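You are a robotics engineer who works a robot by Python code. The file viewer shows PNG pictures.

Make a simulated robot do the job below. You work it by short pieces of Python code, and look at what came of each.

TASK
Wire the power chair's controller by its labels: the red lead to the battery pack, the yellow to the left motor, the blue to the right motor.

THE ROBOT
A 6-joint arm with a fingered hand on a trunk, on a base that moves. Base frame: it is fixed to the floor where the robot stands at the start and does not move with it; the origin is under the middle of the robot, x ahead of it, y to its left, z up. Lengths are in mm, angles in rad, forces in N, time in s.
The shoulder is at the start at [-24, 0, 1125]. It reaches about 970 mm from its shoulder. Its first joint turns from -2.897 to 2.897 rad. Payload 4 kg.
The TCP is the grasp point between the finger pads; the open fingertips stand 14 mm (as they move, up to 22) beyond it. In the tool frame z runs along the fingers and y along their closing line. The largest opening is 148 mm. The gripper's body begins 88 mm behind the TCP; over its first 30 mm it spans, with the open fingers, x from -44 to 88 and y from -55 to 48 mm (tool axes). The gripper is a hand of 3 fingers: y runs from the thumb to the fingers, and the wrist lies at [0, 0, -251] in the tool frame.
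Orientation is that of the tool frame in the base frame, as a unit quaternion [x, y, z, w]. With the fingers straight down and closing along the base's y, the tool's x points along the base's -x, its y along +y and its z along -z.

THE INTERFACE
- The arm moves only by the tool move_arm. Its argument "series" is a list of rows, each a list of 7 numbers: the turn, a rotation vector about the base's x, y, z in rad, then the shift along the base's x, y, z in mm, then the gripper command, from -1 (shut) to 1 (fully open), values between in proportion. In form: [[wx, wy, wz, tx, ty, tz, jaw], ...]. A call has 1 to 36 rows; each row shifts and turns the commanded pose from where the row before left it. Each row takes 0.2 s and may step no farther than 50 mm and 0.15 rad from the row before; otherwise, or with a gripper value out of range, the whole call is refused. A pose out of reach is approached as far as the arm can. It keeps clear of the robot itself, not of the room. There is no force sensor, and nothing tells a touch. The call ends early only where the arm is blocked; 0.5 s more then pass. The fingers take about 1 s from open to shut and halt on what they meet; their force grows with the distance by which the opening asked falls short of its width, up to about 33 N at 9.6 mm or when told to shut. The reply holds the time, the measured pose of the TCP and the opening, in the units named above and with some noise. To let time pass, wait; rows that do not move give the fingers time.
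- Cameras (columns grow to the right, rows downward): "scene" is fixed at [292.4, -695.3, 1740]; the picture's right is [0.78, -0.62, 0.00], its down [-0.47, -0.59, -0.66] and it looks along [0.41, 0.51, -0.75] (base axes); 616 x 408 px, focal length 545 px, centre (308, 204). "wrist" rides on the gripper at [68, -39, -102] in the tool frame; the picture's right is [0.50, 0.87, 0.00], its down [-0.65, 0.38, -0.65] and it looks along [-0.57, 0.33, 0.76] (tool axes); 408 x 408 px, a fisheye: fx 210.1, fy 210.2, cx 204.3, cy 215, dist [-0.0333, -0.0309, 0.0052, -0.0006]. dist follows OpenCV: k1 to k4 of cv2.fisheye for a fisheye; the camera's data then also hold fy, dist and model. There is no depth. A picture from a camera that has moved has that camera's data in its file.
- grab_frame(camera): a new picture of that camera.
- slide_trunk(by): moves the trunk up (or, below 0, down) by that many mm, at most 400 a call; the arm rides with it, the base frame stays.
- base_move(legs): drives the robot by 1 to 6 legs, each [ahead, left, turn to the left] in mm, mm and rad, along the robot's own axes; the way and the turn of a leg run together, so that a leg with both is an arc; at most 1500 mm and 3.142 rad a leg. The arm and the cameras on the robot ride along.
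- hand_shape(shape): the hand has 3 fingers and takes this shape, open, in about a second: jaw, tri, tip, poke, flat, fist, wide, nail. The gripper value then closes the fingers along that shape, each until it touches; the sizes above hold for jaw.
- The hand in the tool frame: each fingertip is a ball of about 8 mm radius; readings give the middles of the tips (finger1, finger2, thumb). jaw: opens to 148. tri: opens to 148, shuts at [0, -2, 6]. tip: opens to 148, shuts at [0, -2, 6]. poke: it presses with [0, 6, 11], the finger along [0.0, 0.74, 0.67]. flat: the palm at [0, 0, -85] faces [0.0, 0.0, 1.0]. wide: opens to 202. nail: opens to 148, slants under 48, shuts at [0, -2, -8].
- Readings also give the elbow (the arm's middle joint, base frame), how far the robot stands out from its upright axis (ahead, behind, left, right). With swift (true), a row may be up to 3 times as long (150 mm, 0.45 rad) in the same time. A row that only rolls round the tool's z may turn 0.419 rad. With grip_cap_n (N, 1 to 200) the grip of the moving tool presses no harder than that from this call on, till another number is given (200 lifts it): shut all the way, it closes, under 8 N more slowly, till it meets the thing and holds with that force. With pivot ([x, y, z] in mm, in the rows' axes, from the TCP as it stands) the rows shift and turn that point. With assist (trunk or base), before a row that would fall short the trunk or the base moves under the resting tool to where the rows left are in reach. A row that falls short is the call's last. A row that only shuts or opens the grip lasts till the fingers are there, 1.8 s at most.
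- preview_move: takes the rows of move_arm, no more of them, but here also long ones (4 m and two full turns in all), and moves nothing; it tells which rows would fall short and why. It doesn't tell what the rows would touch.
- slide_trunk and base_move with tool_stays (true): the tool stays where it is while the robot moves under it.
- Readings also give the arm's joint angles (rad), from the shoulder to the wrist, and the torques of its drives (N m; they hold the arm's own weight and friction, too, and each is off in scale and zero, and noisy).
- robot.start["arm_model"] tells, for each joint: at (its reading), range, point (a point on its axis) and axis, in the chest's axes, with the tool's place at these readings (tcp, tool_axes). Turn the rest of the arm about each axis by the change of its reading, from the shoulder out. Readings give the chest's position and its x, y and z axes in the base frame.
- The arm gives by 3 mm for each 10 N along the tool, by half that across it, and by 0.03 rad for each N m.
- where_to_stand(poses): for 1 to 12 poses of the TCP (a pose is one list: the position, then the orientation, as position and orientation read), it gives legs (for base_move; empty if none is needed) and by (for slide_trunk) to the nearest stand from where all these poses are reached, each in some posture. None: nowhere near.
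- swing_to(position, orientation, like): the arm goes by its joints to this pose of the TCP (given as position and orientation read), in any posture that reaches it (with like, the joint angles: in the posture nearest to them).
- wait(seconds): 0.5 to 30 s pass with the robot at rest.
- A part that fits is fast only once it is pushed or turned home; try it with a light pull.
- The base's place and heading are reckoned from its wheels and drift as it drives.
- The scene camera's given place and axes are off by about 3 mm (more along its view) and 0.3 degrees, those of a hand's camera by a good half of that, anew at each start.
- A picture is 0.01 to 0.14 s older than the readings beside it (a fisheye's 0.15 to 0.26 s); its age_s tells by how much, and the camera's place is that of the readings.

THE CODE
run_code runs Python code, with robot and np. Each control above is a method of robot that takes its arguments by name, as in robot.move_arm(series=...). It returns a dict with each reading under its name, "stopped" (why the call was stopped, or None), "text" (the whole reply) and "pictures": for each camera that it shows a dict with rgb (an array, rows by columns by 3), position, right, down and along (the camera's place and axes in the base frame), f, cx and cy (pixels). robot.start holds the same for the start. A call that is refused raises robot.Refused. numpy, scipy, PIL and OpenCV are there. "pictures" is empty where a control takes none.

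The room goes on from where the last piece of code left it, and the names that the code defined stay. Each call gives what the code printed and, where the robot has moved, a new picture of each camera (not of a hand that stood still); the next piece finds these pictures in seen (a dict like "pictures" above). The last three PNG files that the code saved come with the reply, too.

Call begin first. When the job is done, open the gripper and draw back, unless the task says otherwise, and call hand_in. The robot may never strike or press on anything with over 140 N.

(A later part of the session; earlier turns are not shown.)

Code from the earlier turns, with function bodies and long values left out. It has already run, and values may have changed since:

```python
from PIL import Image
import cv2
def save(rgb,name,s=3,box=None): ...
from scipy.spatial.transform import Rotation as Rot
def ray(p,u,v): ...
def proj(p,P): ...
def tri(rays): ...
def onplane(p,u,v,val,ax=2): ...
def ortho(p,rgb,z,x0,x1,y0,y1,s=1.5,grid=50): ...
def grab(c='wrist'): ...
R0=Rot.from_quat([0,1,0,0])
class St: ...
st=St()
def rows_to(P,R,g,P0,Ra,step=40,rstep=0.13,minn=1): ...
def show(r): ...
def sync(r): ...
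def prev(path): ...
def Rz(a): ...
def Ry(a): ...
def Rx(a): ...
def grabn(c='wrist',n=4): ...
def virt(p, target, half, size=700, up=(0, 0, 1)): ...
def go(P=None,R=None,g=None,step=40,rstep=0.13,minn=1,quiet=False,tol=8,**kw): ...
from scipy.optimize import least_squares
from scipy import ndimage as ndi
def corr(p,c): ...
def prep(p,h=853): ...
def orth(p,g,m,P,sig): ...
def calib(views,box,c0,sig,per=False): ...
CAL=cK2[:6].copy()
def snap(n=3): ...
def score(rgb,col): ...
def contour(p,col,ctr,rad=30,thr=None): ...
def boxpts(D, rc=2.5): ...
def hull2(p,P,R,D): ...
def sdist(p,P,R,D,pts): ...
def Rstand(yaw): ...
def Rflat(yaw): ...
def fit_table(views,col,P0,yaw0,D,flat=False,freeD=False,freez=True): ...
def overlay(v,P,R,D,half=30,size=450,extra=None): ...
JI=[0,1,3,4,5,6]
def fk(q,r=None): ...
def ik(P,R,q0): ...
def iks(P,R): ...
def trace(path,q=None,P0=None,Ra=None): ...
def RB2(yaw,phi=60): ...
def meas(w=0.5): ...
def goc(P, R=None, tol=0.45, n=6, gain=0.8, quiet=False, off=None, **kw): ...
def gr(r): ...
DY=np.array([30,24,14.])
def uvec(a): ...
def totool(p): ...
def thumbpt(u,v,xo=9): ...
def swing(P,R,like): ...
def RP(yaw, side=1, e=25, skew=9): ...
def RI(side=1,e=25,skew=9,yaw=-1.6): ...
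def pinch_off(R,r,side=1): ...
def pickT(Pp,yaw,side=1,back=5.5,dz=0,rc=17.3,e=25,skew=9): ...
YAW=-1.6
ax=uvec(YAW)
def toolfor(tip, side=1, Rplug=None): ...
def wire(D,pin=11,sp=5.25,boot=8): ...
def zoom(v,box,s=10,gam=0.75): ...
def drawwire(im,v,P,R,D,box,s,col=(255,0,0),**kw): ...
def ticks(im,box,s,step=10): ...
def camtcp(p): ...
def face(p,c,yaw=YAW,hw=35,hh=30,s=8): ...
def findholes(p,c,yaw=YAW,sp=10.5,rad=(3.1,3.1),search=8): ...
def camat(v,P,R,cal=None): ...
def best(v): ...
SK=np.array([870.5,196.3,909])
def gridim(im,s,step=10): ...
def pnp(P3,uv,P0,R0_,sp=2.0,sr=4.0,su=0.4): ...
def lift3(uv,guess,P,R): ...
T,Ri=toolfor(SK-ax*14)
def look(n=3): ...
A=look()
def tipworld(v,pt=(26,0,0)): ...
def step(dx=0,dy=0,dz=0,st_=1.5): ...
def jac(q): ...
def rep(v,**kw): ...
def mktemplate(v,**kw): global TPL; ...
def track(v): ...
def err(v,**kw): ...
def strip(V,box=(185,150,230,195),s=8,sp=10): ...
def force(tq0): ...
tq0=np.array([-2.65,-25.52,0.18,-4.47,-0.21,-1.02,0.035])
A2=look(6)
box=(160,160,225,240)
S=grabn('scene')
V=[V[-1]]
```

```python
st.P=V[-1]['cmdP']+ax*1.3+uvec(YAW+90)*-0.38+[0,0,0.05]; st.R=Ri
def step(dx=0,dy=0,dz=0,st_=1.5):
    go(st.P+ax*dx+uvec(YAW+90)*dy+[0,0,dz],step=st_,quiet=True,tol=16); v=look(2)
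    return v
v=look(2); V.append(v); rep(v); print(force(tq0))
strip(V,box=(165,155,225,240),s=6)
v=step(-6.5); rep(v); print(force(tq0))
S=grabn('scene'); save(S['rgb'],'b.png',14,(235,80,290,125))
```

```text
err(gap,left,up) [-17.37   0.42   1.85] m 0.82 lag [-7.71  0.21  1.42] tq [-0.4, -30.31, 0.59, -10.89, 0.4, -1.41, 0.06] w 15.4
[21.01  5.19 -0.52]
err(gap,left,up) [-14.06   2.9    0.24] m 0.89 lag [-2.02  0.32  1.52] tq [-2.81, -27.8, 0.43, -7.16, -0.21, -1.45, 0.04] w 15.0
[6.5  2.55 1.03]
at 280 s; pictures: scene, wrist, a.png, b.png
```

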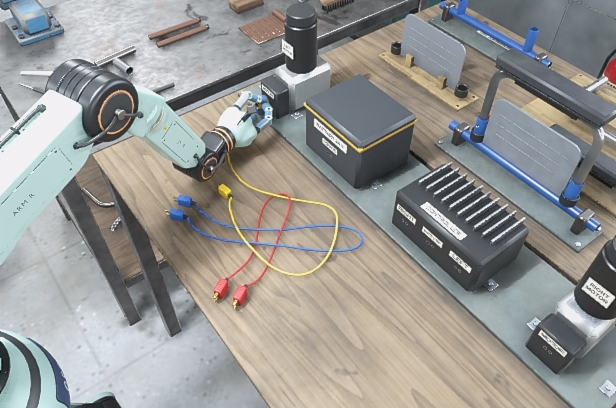

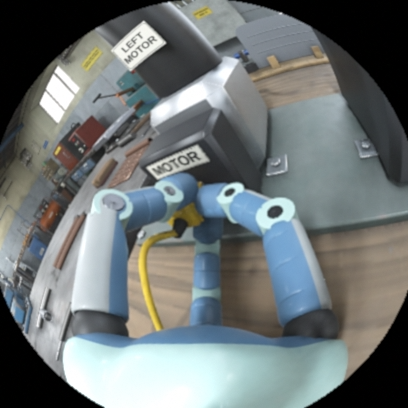

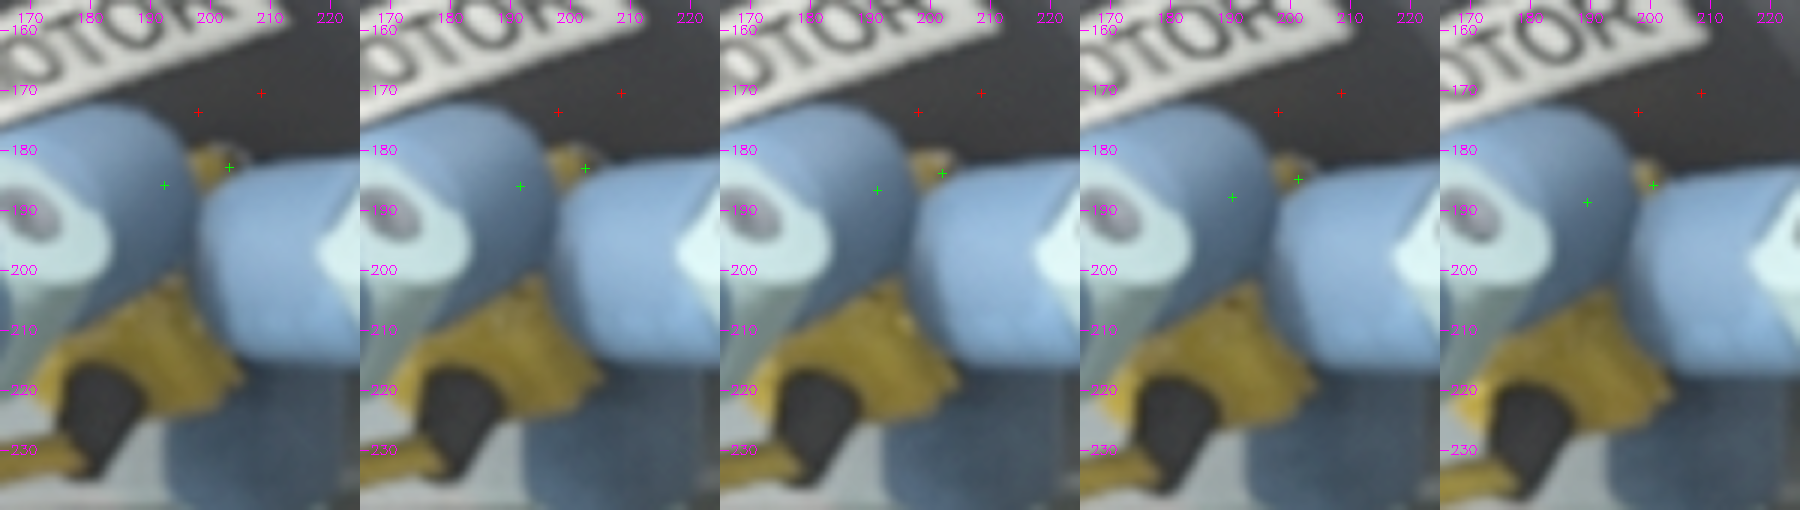

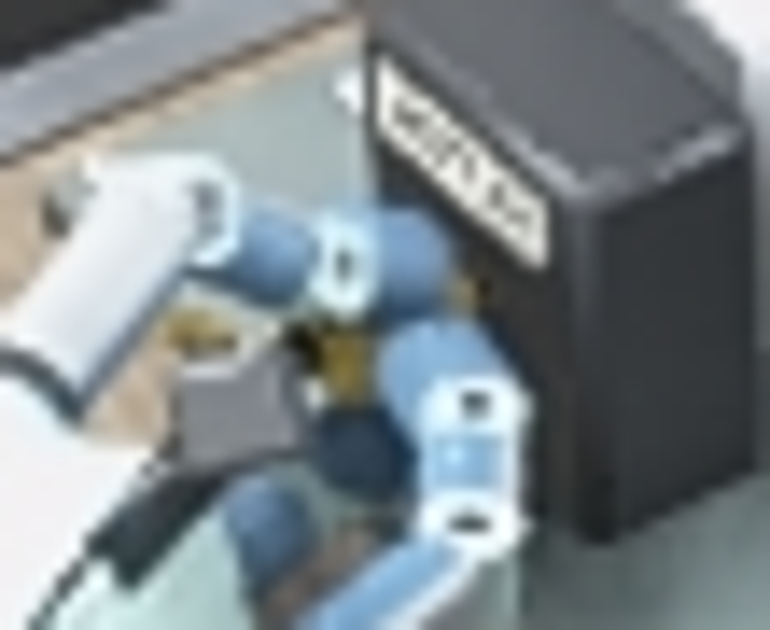

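```python
v=step(-2); rep(v); print(force(tq0))
go(g=gr(21),grip_cap_n=14,quiet=True); A3=look(); print(A3['tips'],force(tq0))
go(g=gr(25),quiet=True); robot.wait(seconds=0.5)
go(st.P-Ri.apply([0,0,1])*14,step=4); A4=look()
box=(160,130,240,240)
Image.fromarray(np.hstack([ticks(zoom(v,box,9,0.7),box,9) for v in (A3,A4)])).save('a.png')
S=grabn('scene'); save(S['rgb'],'b.png',14,(235,80,290,125))
```

```text
err(gap,left,up) [-13.1    2.98   0.06] m 0.92 lag [0.68 0.67 0.92] tq [-3.88, -27.31, 0.26, -5.99, -0.66, -1.32, 0.04] w 14.9
[2.83 3.06 1.02]
[[ 17.    9.1   4.3]
 [-17.2  11.    4.8]
 [  0.3 -20.    5. ]] [ 0.47  0.02 -0.3 ]
t 284.9 pos [835.7, 180.2, 909.0] dP [-1.09  2.15  0.68] dR [ 1.  2. -1.] w 35.2 stop None
at 285 s; pictures: scene, wrist, a.png, b.png
```

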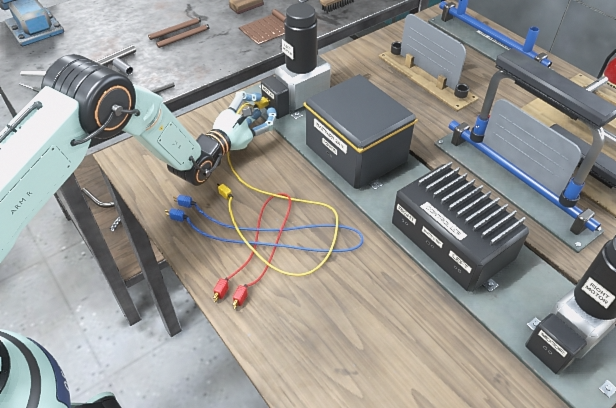

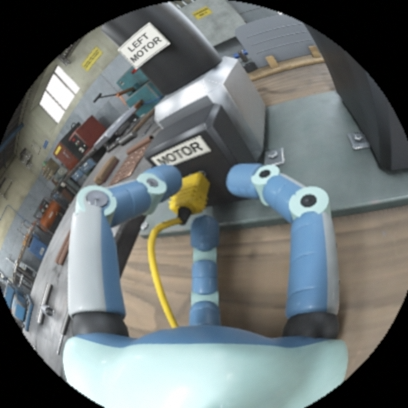

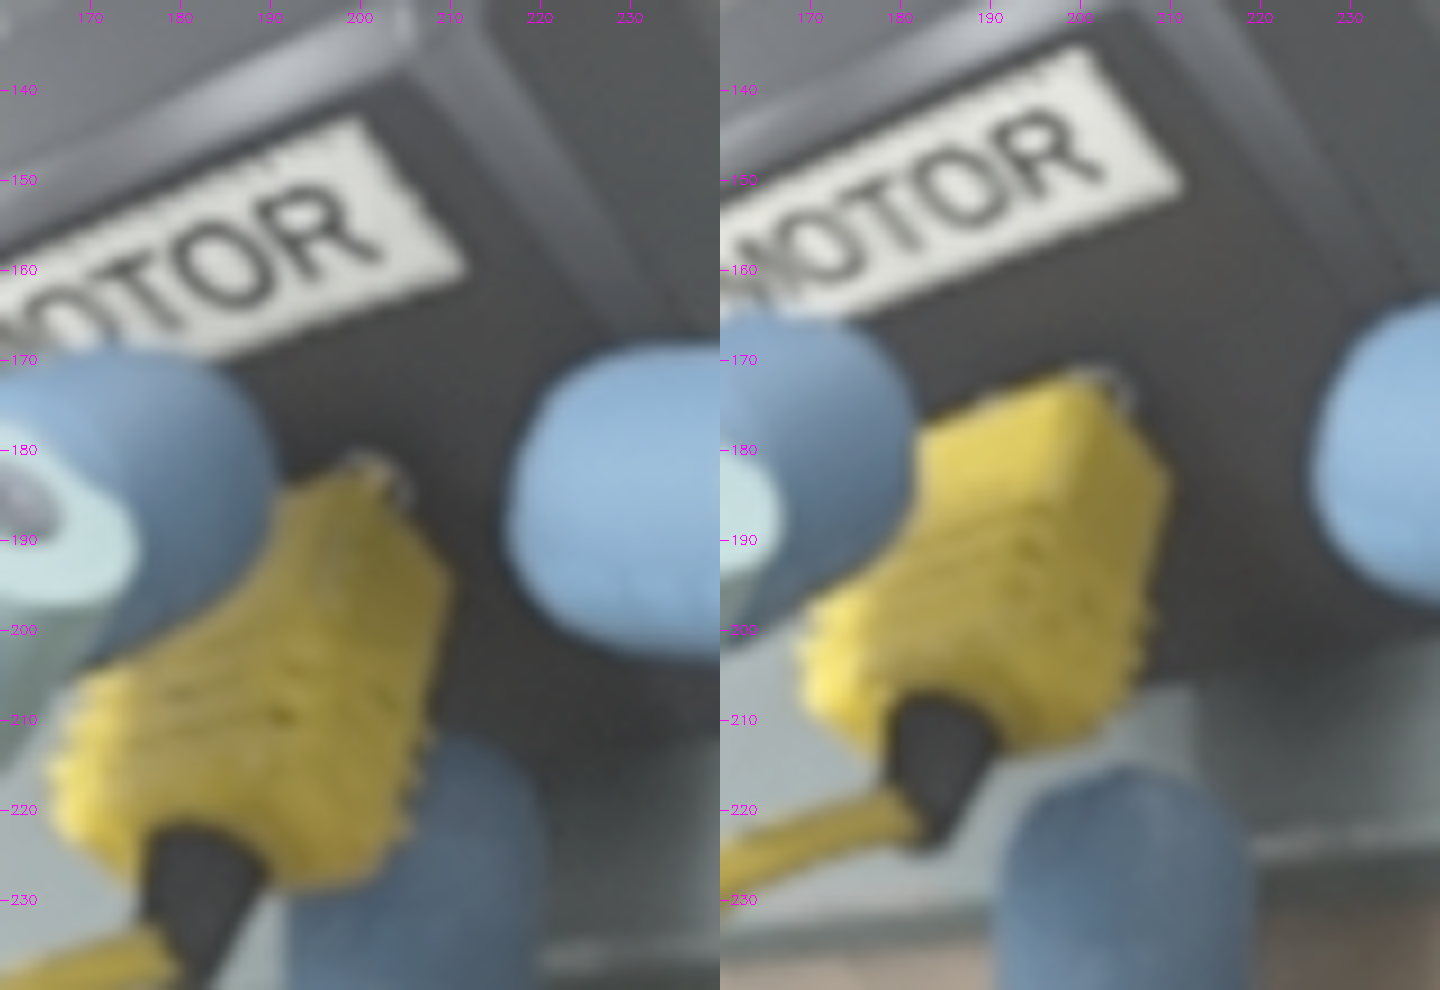

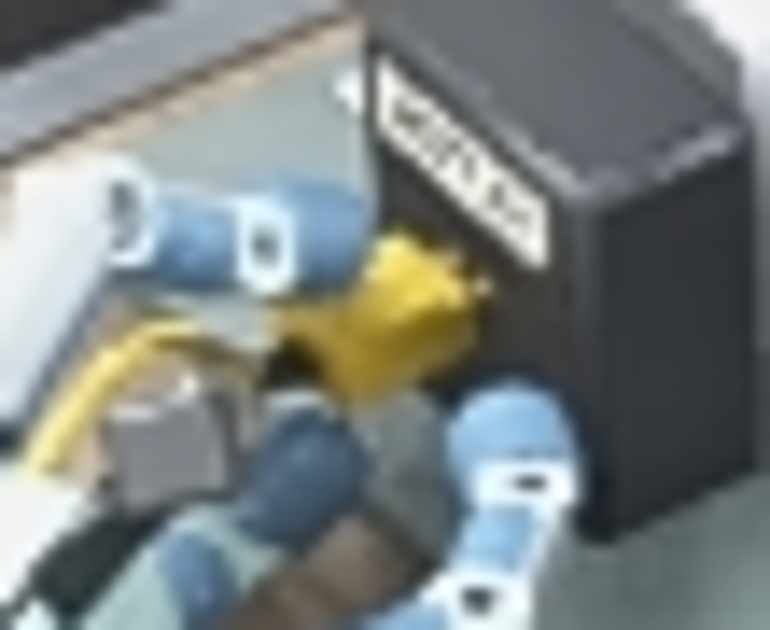

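```python
def refine(v,c=None,tpl=None):
    # shift the camera so that the label lands on its template
    c=SK if c is None else c; tpl=TPL if tpl is None else tpl
    t=cv2.resize(tpl,None,fx=0.5,fy=0.5,interpolation=cv2.INTER_AREA)
    h,m=track(v); d0=c-h
    def img(d):
        q=dict(v);q['position']=v['position']+d
        a,b=np.meshgrid((np.arange(t.shape[1])+0.5)/4-28,(np.arange(t.shape[0])+0.5)/4-10)
        P=c+[0,0,23]+a[...,None]*uvec(YAW-90)-b[...,None]*np.array([0,0,1.])
        uv=proj(q,P)-0.5
        return np.stack([ndi.map_coordinates(v['rgb'][...,k].astype(float),[uv[...,1],uv[...,0]],order=1) for k in range(3)],-1)
    I=img(d0); ok=~ndi.binary_dilation((I[...,2]-I[...,0]>22)|(I[...,0]-I[...,2]>45),iterations=8)
    tb=cv2.GaussianBlur(t,(0,0),2)
    def res(d):
        g=cv2.GaussianBlur(img(d).mean(-1),(0,0),2)[ok]; A_=np.c_[tb[ok],np.ones(ok.sum())]
        return g-A_@np.linalg.lstsq(A_,g,rcond=None)[0]
    s=least_squares(res,d0,diff_step=None,x_scale=1,jac=lambda d:np.stack([(res(d+0.1*e)-res(d-0.1*e))/0.2 for e in np.eye(3)],1),loss='soft_l1',f_scale=8)
    q=dict(v);q['position']=v['position']+s.x; q['shift']=s.x
    return q
def fit6(views,col,P0,R0_,D,sr=10,gates=(5,2.5,1.5),sp=5,freeD=0):
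    x=np.zeros(9); pts0=[contour(v,col,np.array(P0,float),28) for v in views]
    f=lambda x:(P0+x[:3],Rot.from_rotvec(np.radians(x[3:6]))*R0_,D+x[6:])
    for gate in gates:
        pts=[q[np.abs(sdist(v,*f(x),q))<gate] for v,q in zip(views,pts0)]
        res=lambda x:np.r_[np.concatenate([sdist(v,*f(x),q) for v,q in zip(views,pts)]),x[:3]/sp,x[3:6]/sr,x[6:]*(freeD or 300)]
        s=least_squares(res,x,loss='soft_l1',f_scale=0.3);x=s.x
    return f(x)+(x,)
R3,R4=refine(A3),refine(A4); print(R3['shift'],R4['shift'],[refine(v)['shift'] for v in (A,A2)])
Rs=Rz(YAW)
for D in (DY,np.array([28.5,22.5,13.])):
    P_,R_,D_,x=fit6([R3,R4],'y',SK-ax*20,Rs,D); print(Rs.inv().apply(P_-SK),x[3:6],D_)
Image.fromarray(np.hstack([overlay(v,P_,R_,D_,half=35,size=600) for v in (R3,R4)]+[gridim(face(R4,SK,hw=30,hh=30,s=10),10,5)])).save('a.png')
```

```text
[0.34 0.04 0.99] [ 0.08 -0.02  1.  ] [array([ 0.91, -1.  ,  0.96]), array([-1.94, -0.42,  1.19])]
[-15.9    3.57  -3.94] [3.46 2.59 8.53] [30. 24. 14.]
[-21.01  -2.29   1.1 ] [5.27 1.92 7.9 ] [28.5 22.5 13. ]
at 285 s; pictures: a.png
```

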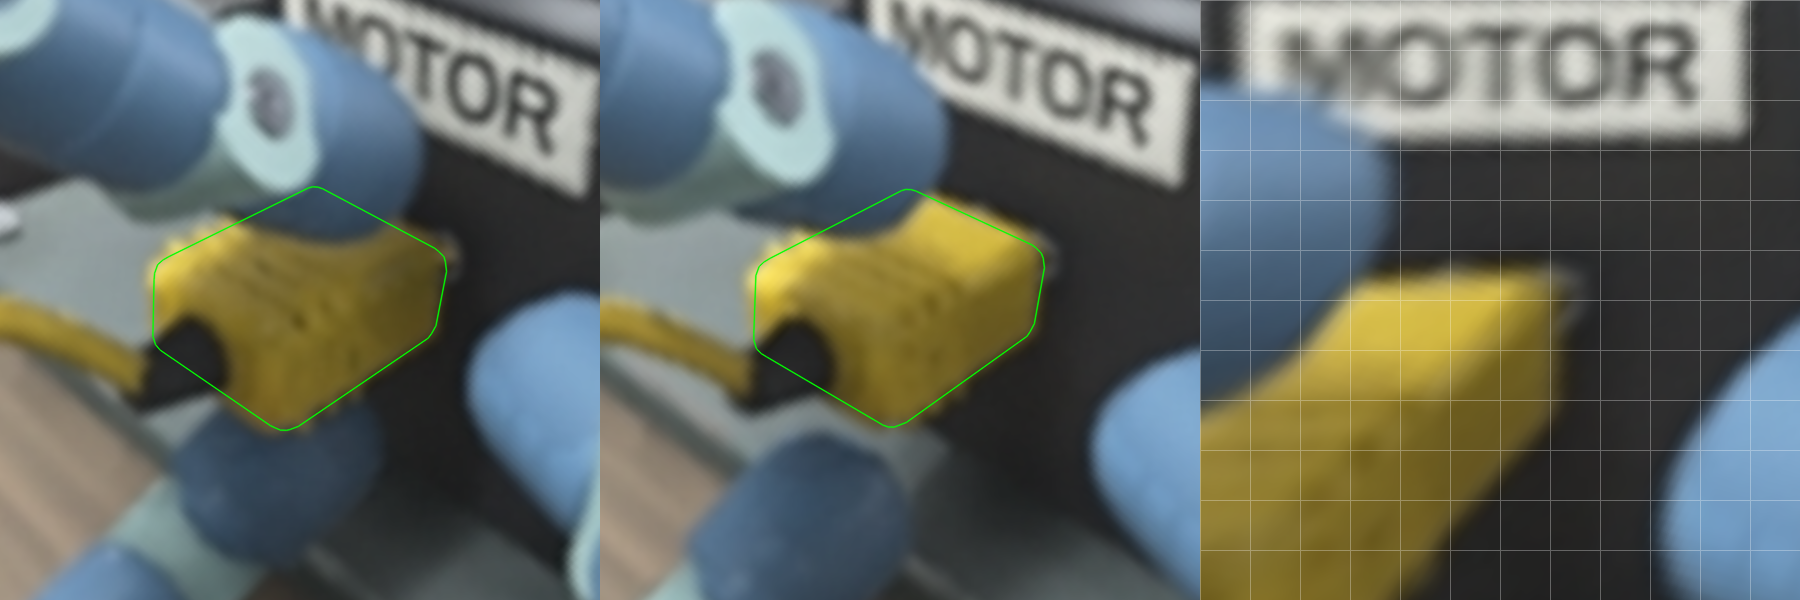

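```python
al=A4['along'].copy()
CAL[2]+=3.5; H=851.5; SK=SK+3.5*al; TCAM=camat(A,np.zeros(3),Rot.identity()); print(SK)
DY=np.array([29,22.5,13.2])
A4=look(); R4=refine(A4); print(R4['shift'])
P_,R_,D_,x=fit6([R4],'y',SK+Rs.apply([-20.5,-2.3,0.7]),Rs,DY,sp=0.2); print(Rs.inv().apply(P_-SK),x[3:6],D_)
def tcp_of(v):  # tool position that goes with the (refined) camera
    Rc=np.stack([v['right'],v['down'],v['along']],1); Rt=np.stack([TCAM['right'],TCAM['down'],TCAM['along']],1)
    R=Rot.from_matrix(Rc@Rt.T); return v['position']-R.apply(TCAM['position']),R
def tips_in(v,P,R):
    p,Rt=tcp_of(v); return R.inv().apply(Rt.apply(v['tips'])+p-P)
print(tips_in(R4,P_,Rs))
tgt=P_+R_.apply([-4,0,0])
T=tgt-pinch_off(Ri,16,1); d=T-tcp_of(R4)[0]; print(d)
go(st.P+d,step=3); A5=look(); R5=refine(A5); print(R5['shift'],tips_in(R5,P_,Rs), tcp_of(R5)[0]-T)
box=(160,150,240,240)
Image.fromarray(ticks(drawwire(zoom(R5,box,9,0.7),R5,P_,R_,DY,box,9,sp=5),box,9)).save('a.png')
```

```text
[872.4  198.29 906.84]
[-0.08 -0.06  1.02]
[-20.55  -2.21   0.94] [5.73 1.16 8.64] [29.  22.5 13.2]
[[ -2.16 -39.57   1.17]
 [-15.24  -5.11 -18.71]
 [-11.92  -5.45  23.6 ]]
[ 8.2   8.43 -1.97]
t 287.0 pos [846.3, 186.4, 908.0] dP [ 1.31 -0.08  1.65] dR [ 1.  1. -3.] w 35.2 stop None
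[-0.21 -1.01  1.47] [[  5.95 -31.82  -0.05]
 [ -7.12   2.64 -19.93]
 [ -3.8    2.3   22.38]] [ 0.13 -0.91  0.75]
at 288 s; pictures: scene, wrist, a.png
```

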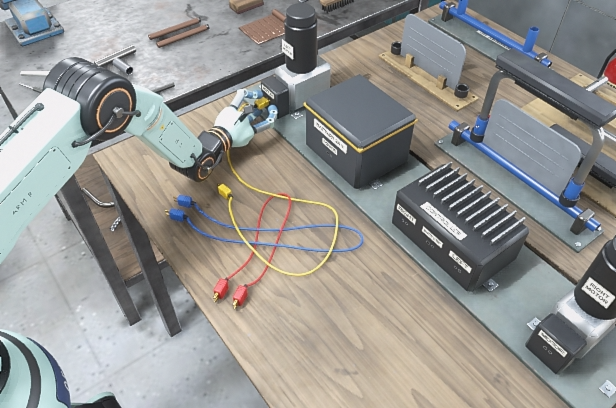

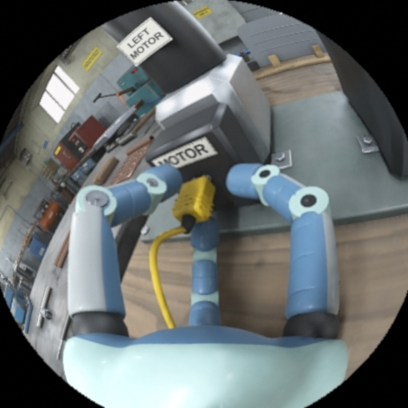

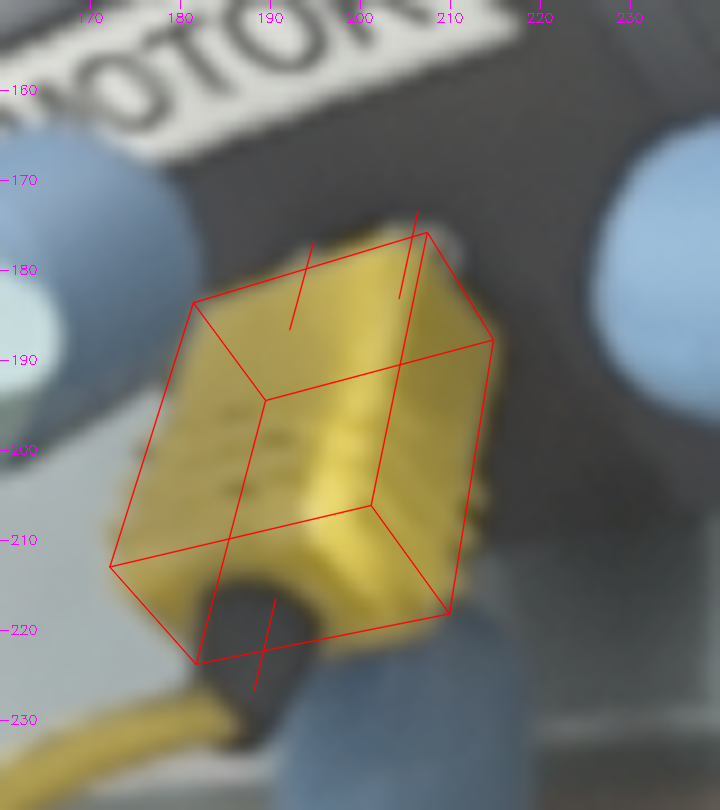

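```python
step(0,1.2,-1.2)
tq0=np.mean([robot.wait(seconds=0.5)['joint torques'] for i in range(3)],0)
go(g=gr(18),quiet=True,grip_cap_n=30); robot.wait(seconds=0.5)
go(g=gr(11.5),quiet=True); v=look(2); V=[v]; print(v['tips'],st.r['width'],force(tq0))
def rep2(v):
    q=refine(v); h=proj(q,SK); F=force(tq0)
    print('tcp-SK',Rs.inv().apply(tcp_of(q)[0]-SK),'hole px',h,'F',F,'w',st.r['width']); return F
rep2(v)
for d in [(2,0,0),(2,1,0),(1,1,0),(1,0,0)]:
    v=step(*d); V.append(v); rep2(v)
strip(V,box=(165,155,225,240),s=6)
```

```text
[[  6.4   2.5   0.5]
 [-10.1   7.4   3.6]
 [ -0.1 -13.6   4.3]] 18.3 [-0.47 -0.3  -0.03]
tcp-SK [-27.39 -12.34   0.56] hole px [201.21 177.64] F [-0.47 -0.3  -0.03] w 18.3
tcp-SK [-26.49 -12.47  -0.21] hole px [200.17 177.82] F [ 3.98  1.99 -2.08] w 17.7
tcp-SK [-26.03 -12.03  -0.11] hole px [200.55 178.22] F [ 5.81  3.47 -1.41] w 17.9
tcp-SK [-25.68 -12.29  -0.07] hole px [200.16 178.68] F [ 8.77  4.61 -1.58] w 17.9
tcp-SK [-25.48 -12.16  -0.48] hole px [199.92 178.47] F [ 9.23  4.93 -2.79] w 17.9
at 297 s; pictures: scene, wrist, a.png
```

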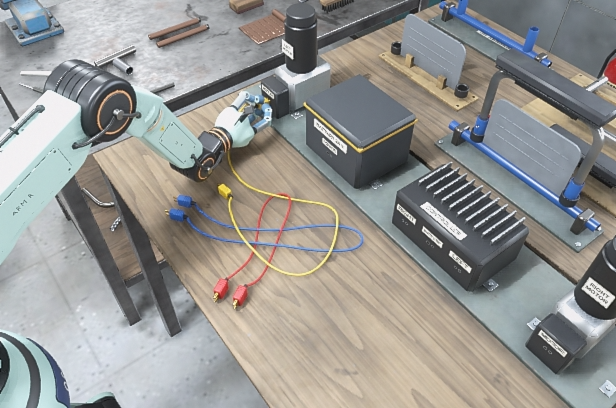

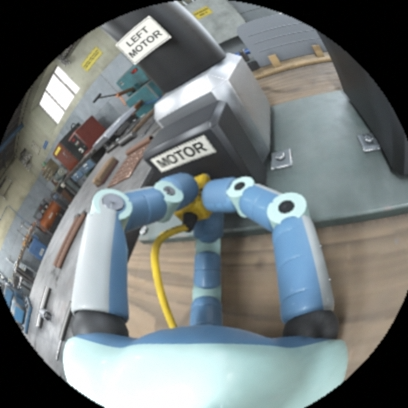

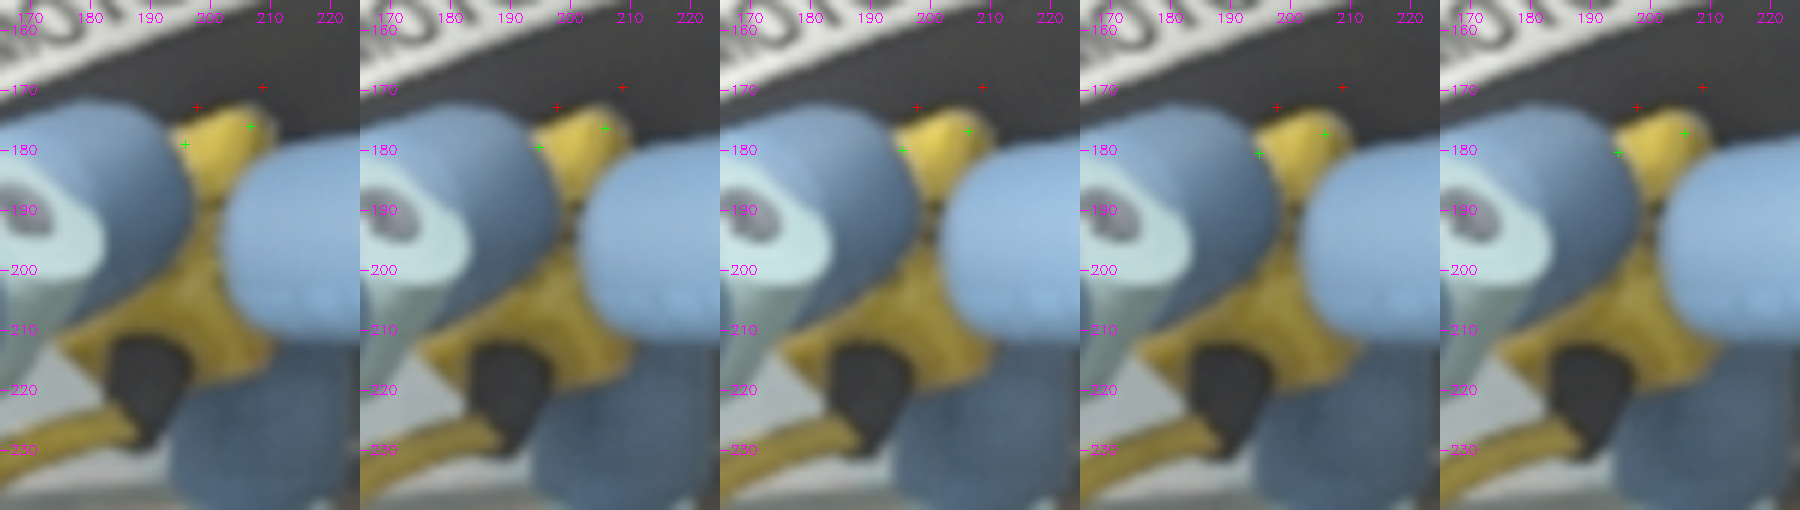

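```python
V=[]
for d in [(1.5,2,1),(0,0,2.5),(0,-4,0),(0,-3,-2),(0,3,-3),(0,4,0),(0,-2,2.5)]:
    v=step(*d); V.append(v); rep2(v)
strip(V,box=(165,155,225,240),s=6)
```

```text
tcp-SK [-24.29 -11.63  -0.24] hole px [200.25 179.69] F [13.    7.39 -1.17] w 17.9
tcp-SK [-24.1  -11.31   0.6 ] hole px [201.16 180.55] F [12.72  8.22  2.49] w 17.8
tcp-SK [-24.42 -11.8    0.87] hole px [200.94 180.63] F [10.31  3.26  2.99] w 17.5
tcp-SK [-24.37 -12.46   0.55] hole px [199.97 180.58] F [10.35 -1.02  0.79] w 17.5
tcp-SK [-24.34 -12.33  -0.77] hole px [199.08 179.35] F [10.05  2.48 -5.33] w 17.5
tcp-SK [-24.22 -11.7   -0.84] hole px [199.67 179.22] F [13.57  8.53 -4.03] w 17.5
tcp-SK [-23.95 -12.05  -0.09] hole px [199.76 180.29] F [11.36  4.   -0.8 ] w 17.5
at 306 s; pictures: scene, wrist, a.png
```

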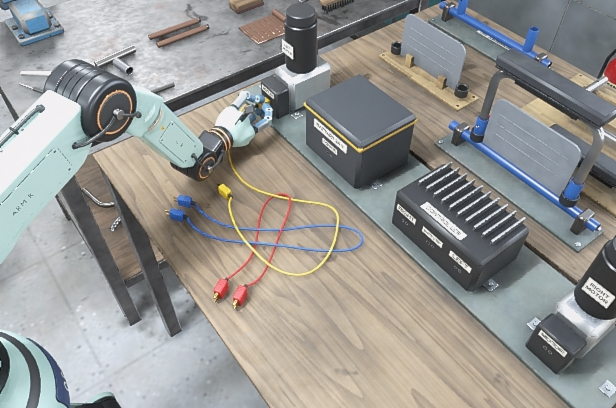

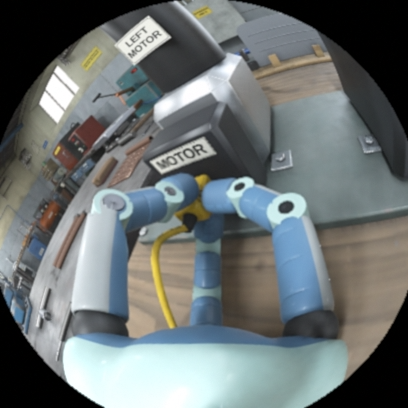

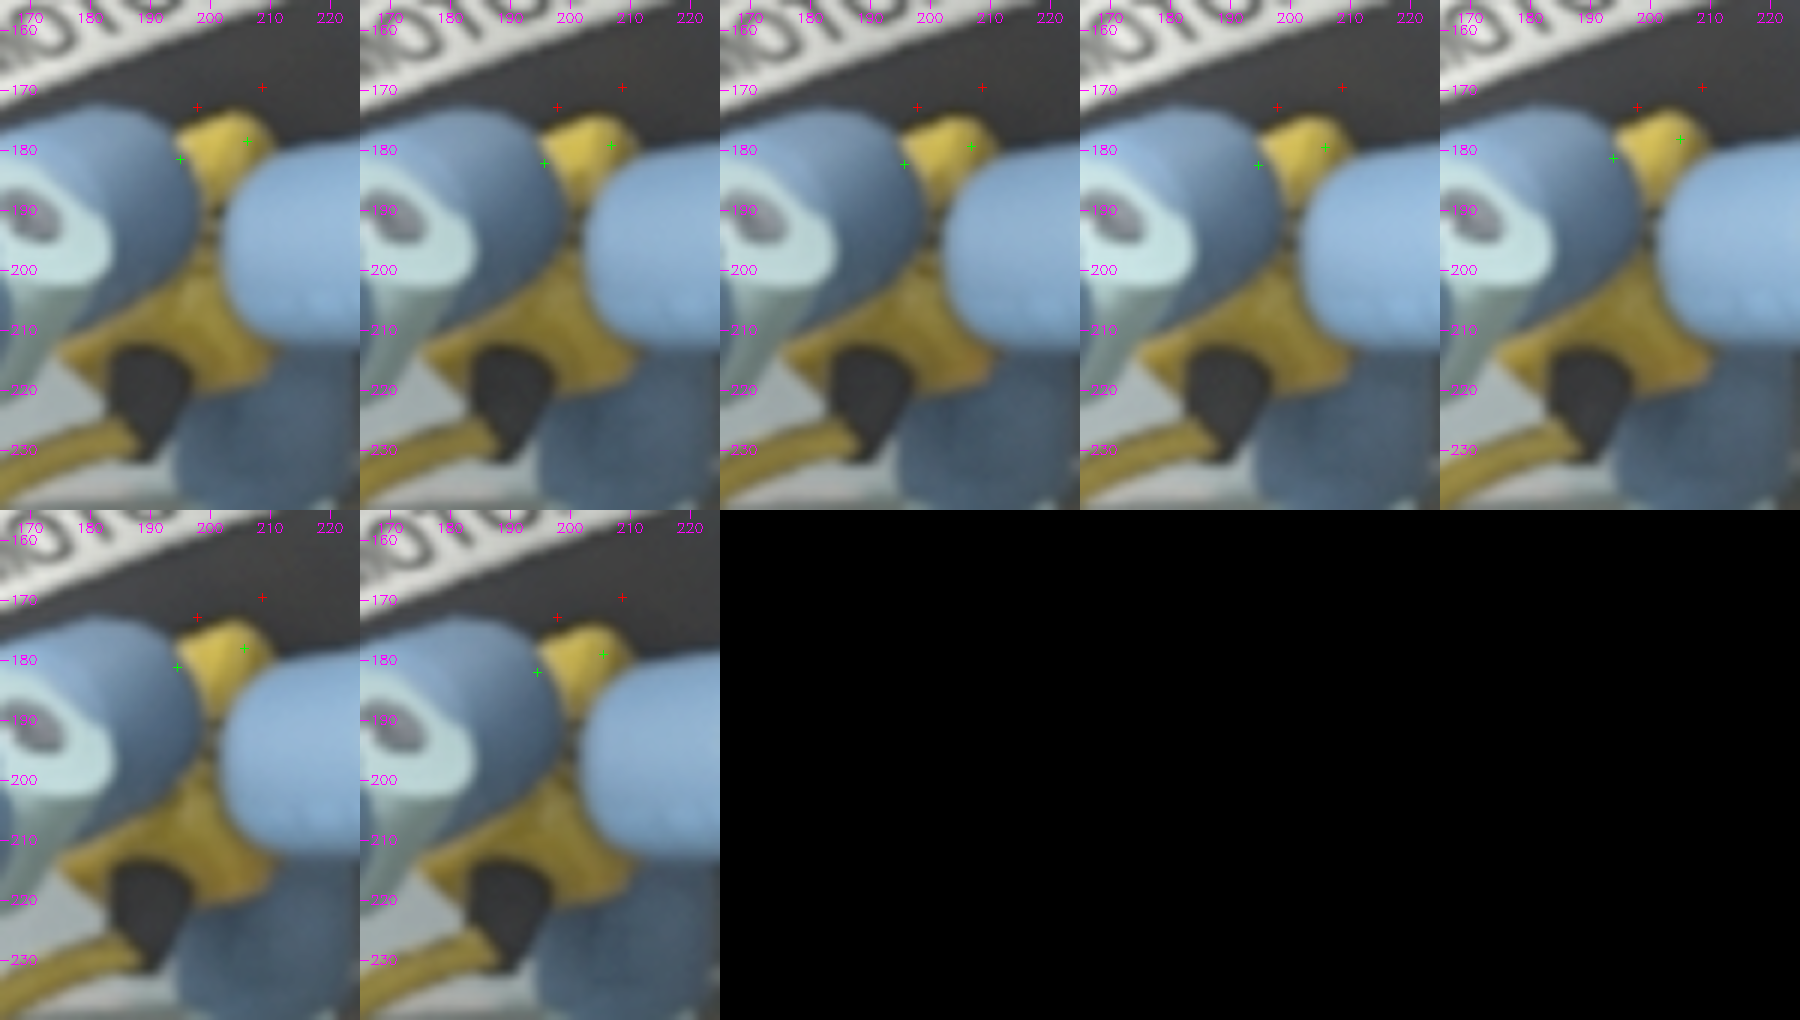

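```python
def turn(rv,dx=0,dy=0,dz=0,pivot=None):
    Q=Rot.from_rotvec(np.radians(Rs.apply(rv))); pv=SK if pivot is None else pivot
    p=np.array(st.r['position']); d=Q.apply(p-pv)-(p-pv)
    go(st.P+d+ax*dx+uvec(YAW+90)*dy+[0,0,dz],Q*st.R,step=1.5,rstep=0.02,quiet=True,tol=16); return look(2)
V=[]
for rv,d in [((0,0,-2),(1,0,0)),((0,0,-2),(1,-0.5,0)),((0,0,-2),(1,-0.5,0)),((0,0,0),(1,-0.5,0)),((0,0,0),(1,0,0))]:
    v=turn(rv,*d); V.append(v); F=rep2(v)
    if F[0]>19: break
strip(V,box=(165,155,225,240),s=6)
```

```text
tcp-SK [-24.46 -11.71   0.12] hole px [199.41 180.55] F [13.03  6.58 -1.55] w 17.5
tcp-SK [-24.04 -10.84   0.04] hole px [199.11 181.26] F [13.1   5.05 -1.55] w 17.5
tcp-SK [-23.72  -9.77   0.49] hole px [199.51 182.24] F [12.64  5.43 -0.6 ] w 17.5
tcp-SK [-22.24  -9.7    0.11] hole px [198.92 183.29] F [12.77  4.6  -1.8 ] w 17.5
tcp-SK [-22.01  -9.81   0.31] hole px [198.88 183.75] F [12.87  4.16 -0.58] w 17.5
at 312 s; pictures: scene, wrist, a.png
```

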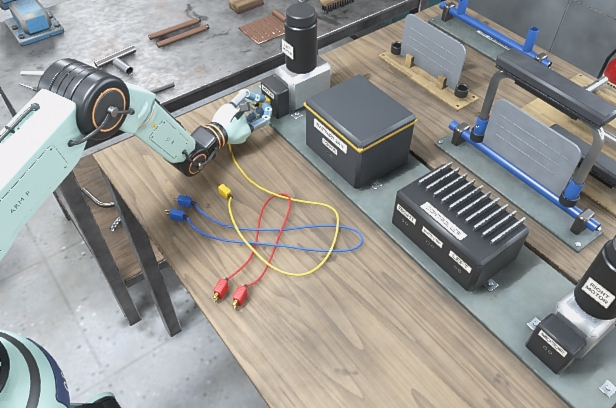

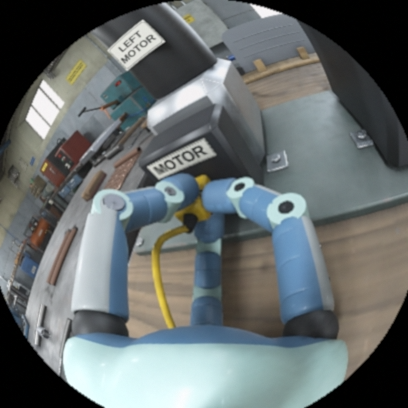

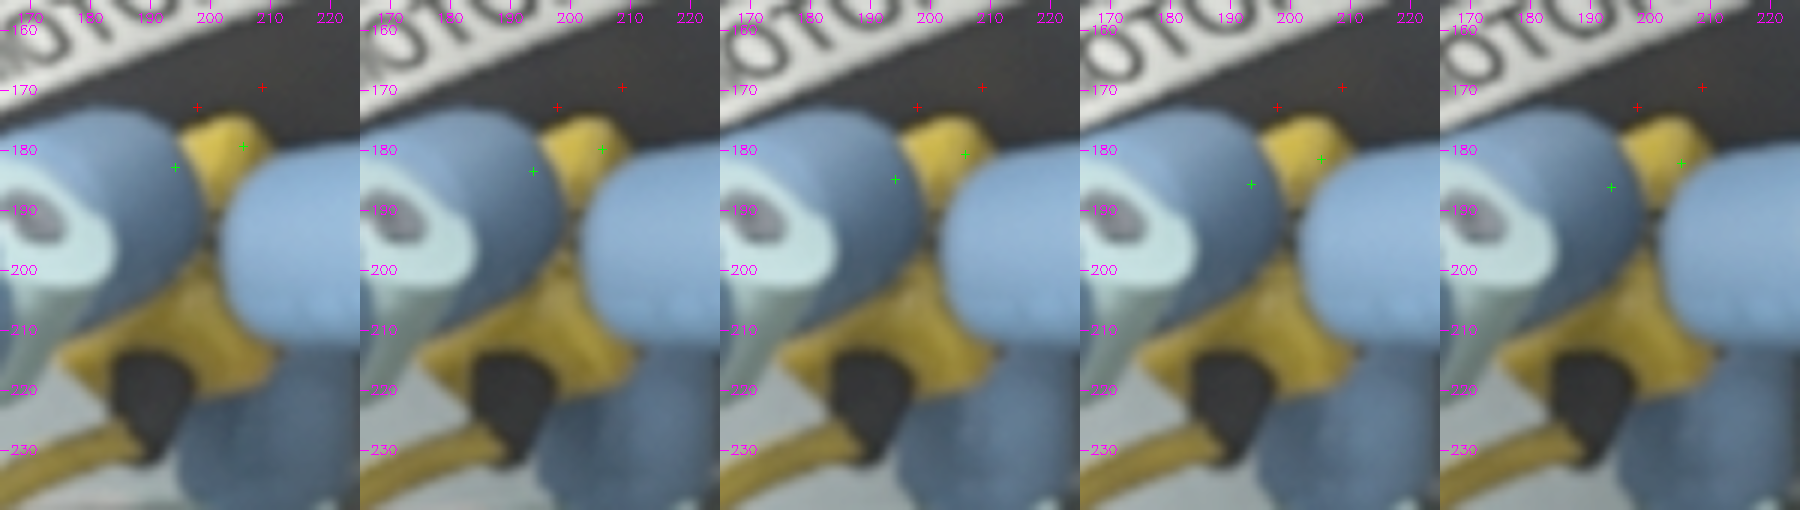

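```python
V=[]
for i in range(5):
    v=step(1.2); V.append(v); F=rep2(v)
    if F[0]>21: break
strip(V,box=(165,155,225,240),s=6)
```

```text
tcp-SK [-21.31  -9.63   0.32] hole px [198.91 184.36] F [11.14  4.38  0.23] w 17.5
tcp-SK [-21.07  -9.52   0.16] hole px [198.84 184.42] F [15.38  4.29  0.01] w 17.5
tcp-SK [-20.96  -9.39   0.11] hole px [198.92 184.42] F [17.98  5.93 -0.28] w 17.5
tcp-SK [-20.93  -9.61   0.23] hole px [198.76 184.65] F [20.49  4.18 -0.3 ] w 17.3
tcp-SK [-20.96  -9.85   0.39] hole px [198.6  184.86] F [23.2   4.44 -0.43] w 17.4
at 317 s; pictures: scene, wrist, a.png
```

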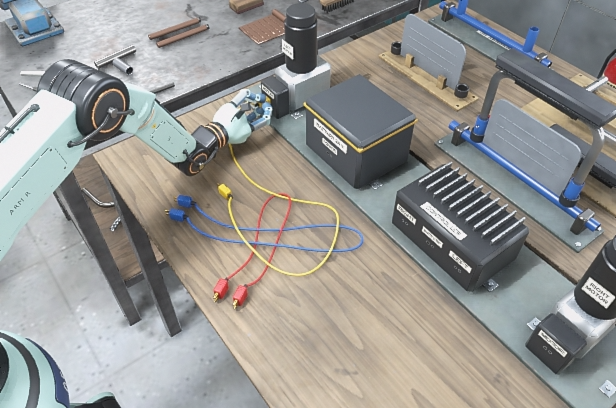

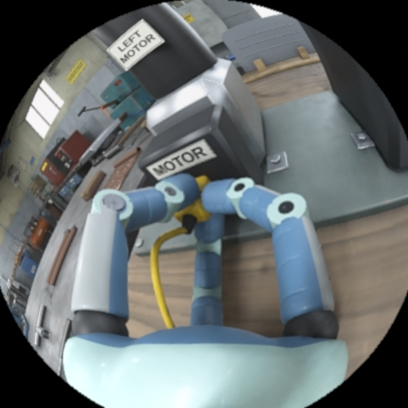

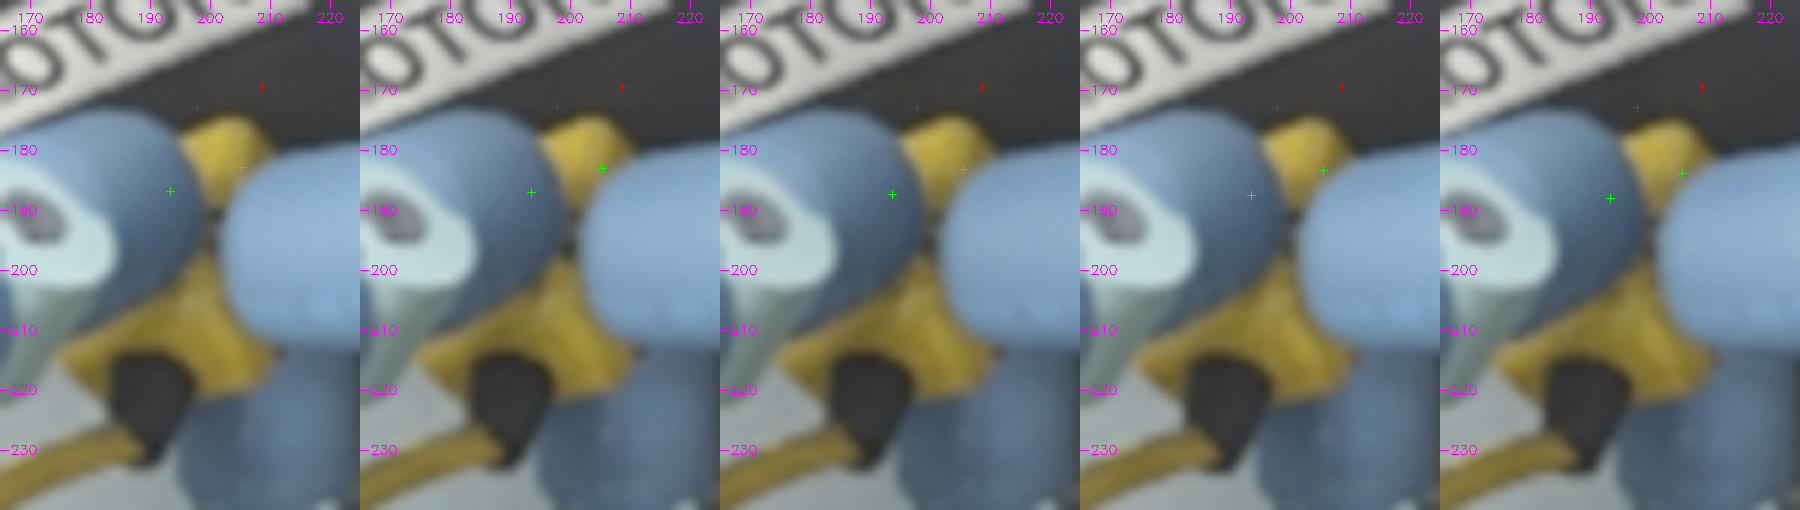

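```python
v=step(-8.5,-1.5,0); rep2(v)
v=step(-1.5); rep2(v)
v=step(-1); F=rep2(v)
v=step(max(0,-F[0]/2.5)+0.5); rep2(v)
go(g=gr(21),quiet=True); robot.wait(seconds=0.5)
go(g=gr(26),quiet=True); robot.wait(seconds=0.5)
go(st.P-st.R.apply([0,0,1])*20,step=4); A4=look(); R4=refine(A4)
Image.fromarray(np.hstack([overlay(R4,SK-ax*14.5,Rs,DY,half=35,size=600),gridim(face(R4,SK,hw=30,hh=30,s=10),10,5)])).save('a.png')
S=grabn('scene'); save(S['rgb'],'b.png',14,(235,80,290,125))
```

```text
tcp-SK [-21.19  -9.55   0.22] hole px [198.88 184.37] F [ 6.18 -0.82  0.23] w 17.4
tcp-SK [-21.58  -9.71   0.43] hole px [198.97 184.23] F [ 3.78 -0.56  0.87] w 17.6
tcp-SK [-21.4   -9.64   0.31] hole px [198.91 184.28] F [ 2.24 -1.23  0.08] w 17.6
tcp-SK [-21.37  -9.62   0.29] hole px [198.91 184.28] F [ 2.53 -1.04  0.02] w 17.6
t 325.2 pos [833.1, 184.9, 908.7] dP [0.43 0.58 0.63] dR [-3.  0.  3.] w 35.4 stop None
at 326 s; pictures: scene, wrist, a.png, b.png
```

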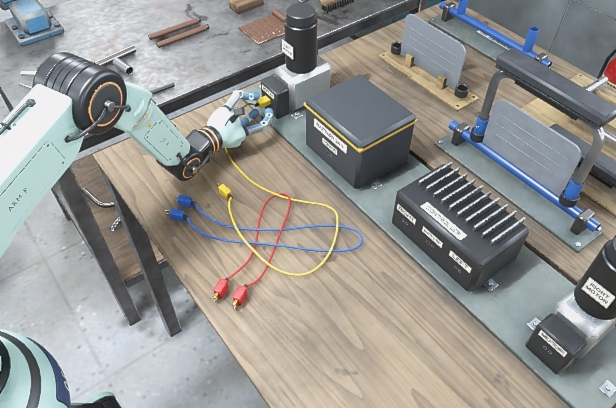

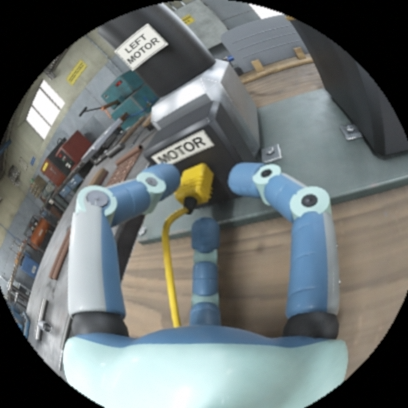

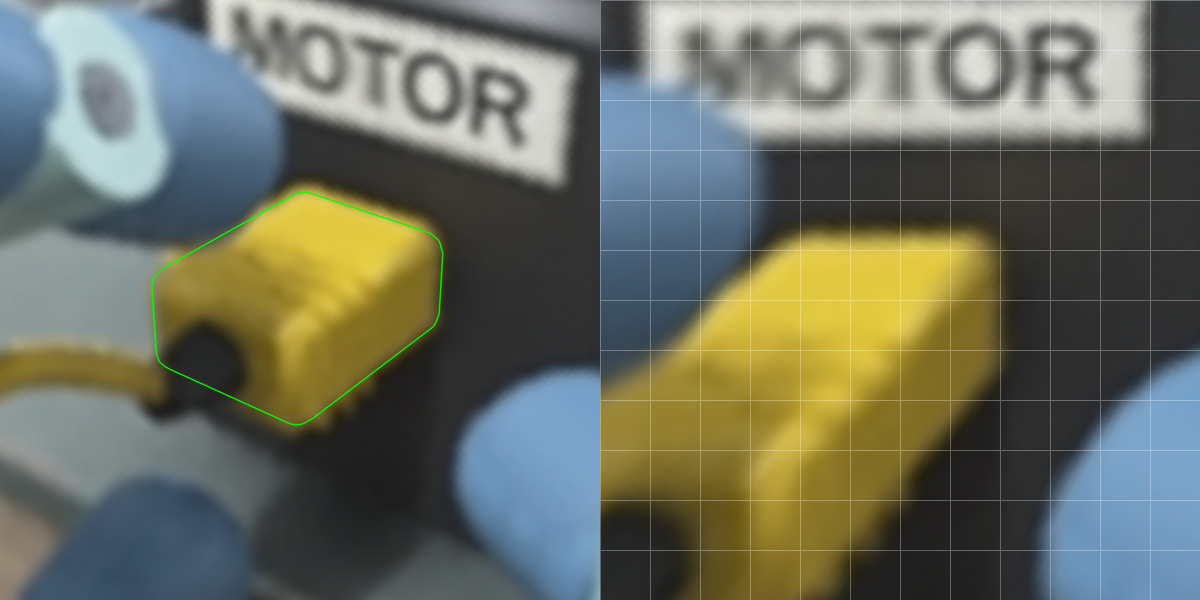

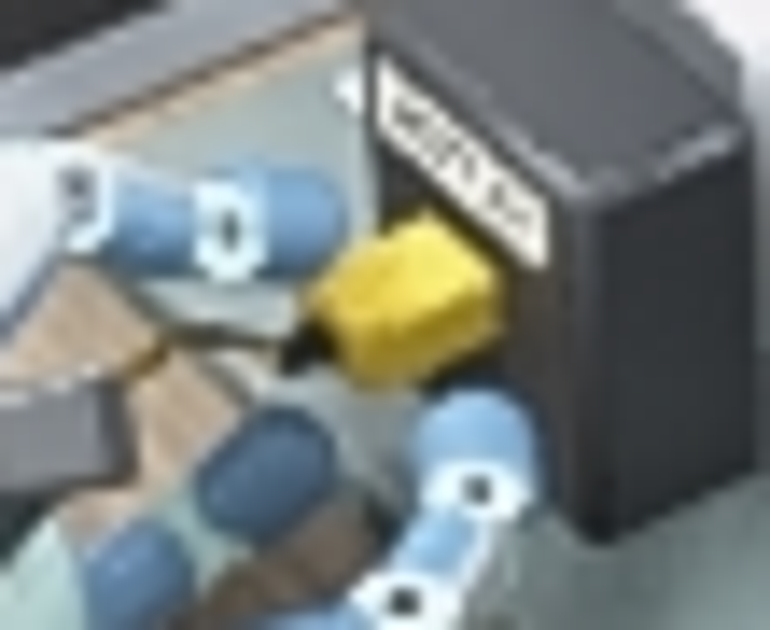

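```python
DY=np.array([29.3,22.3,13.8]); DR=np.array([29.3,26,15.8])
SOCK={'LM':SK.copy()}
go(st.P-st.R.apply([0,0,1])*45,step=8)
go(st.P+[-20,0,90],step=15)
Rb=RP(99,-1)
print([q[JI] for q in iks([645,35,900],Rb)])
trace([([720,120,1000],RP(30,1)),([680,60,1000],Rz(60)*Ry(-65)*Rz(-240)*R0),([648,30,960],Rb),([648,30,872],Rb),([648,30,950],Rb),([720,-200,960],RP(30,-1)),([740,-400,950],RP(-10,-1)),([780,-420,930],RI(-1))]);
```

```text
t 327.4 pos [788.7, 174.3, 912.8] dP [-0.44  0.54  0.42] dR [-3.  0.  3.] w 35.8 stop None
t 329.3 pos [769.9, 175.2, 1001.3] dP [ 0.76  1.44 -1.08] dR [-3.  0.  3.] w 34.9 stop None
[array([0.13, 1.04, 1.24, 0.98, 1.52, 0.65]), array([ 0.13,  1.04,  1.24, -2.16, -1.52, -2.5 ])]
[ 720.  120. 1000.] [-0.33  0.51  2.08 -0.02 -0.71  1.01] maxstep 0.15 
[ 680.   60. 1000.] [ 0.07  0.56  1.95 -1.39 -0.98  3.17] maxstep 0.23 BAD
[648.  30. 960.] [ 0.13  0.93  1.27 -2.17 -1.57  3.85] maxstep 0.1 BAD
[648.  30. 872.] [ 0.13  1.11  1.18 -2.17 -1.52  3.77] maxstep 0.02 BAD
[648.  30. 950.] [ 0.13  0.95  1.26 -2.17 -1.57  3.84] maxstep 0.01 BAD
[ 720. -200.  960.] [ 0.49  0.72  1.8  -1.42 -1.05  3.71] maxstep 0.09 BAD
[ 740. -400.  950.] [ 0.61  0.75  1.79 -0.84 -0.8   3.6 ] maxstep 0.06 BAD
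[ 780. -420.  930.] [ 0.41  0.94  1.73  0.07 -1.07  1.53] maxstep 0.2 BAD
at 329 s; pictures: scene, wrist
```

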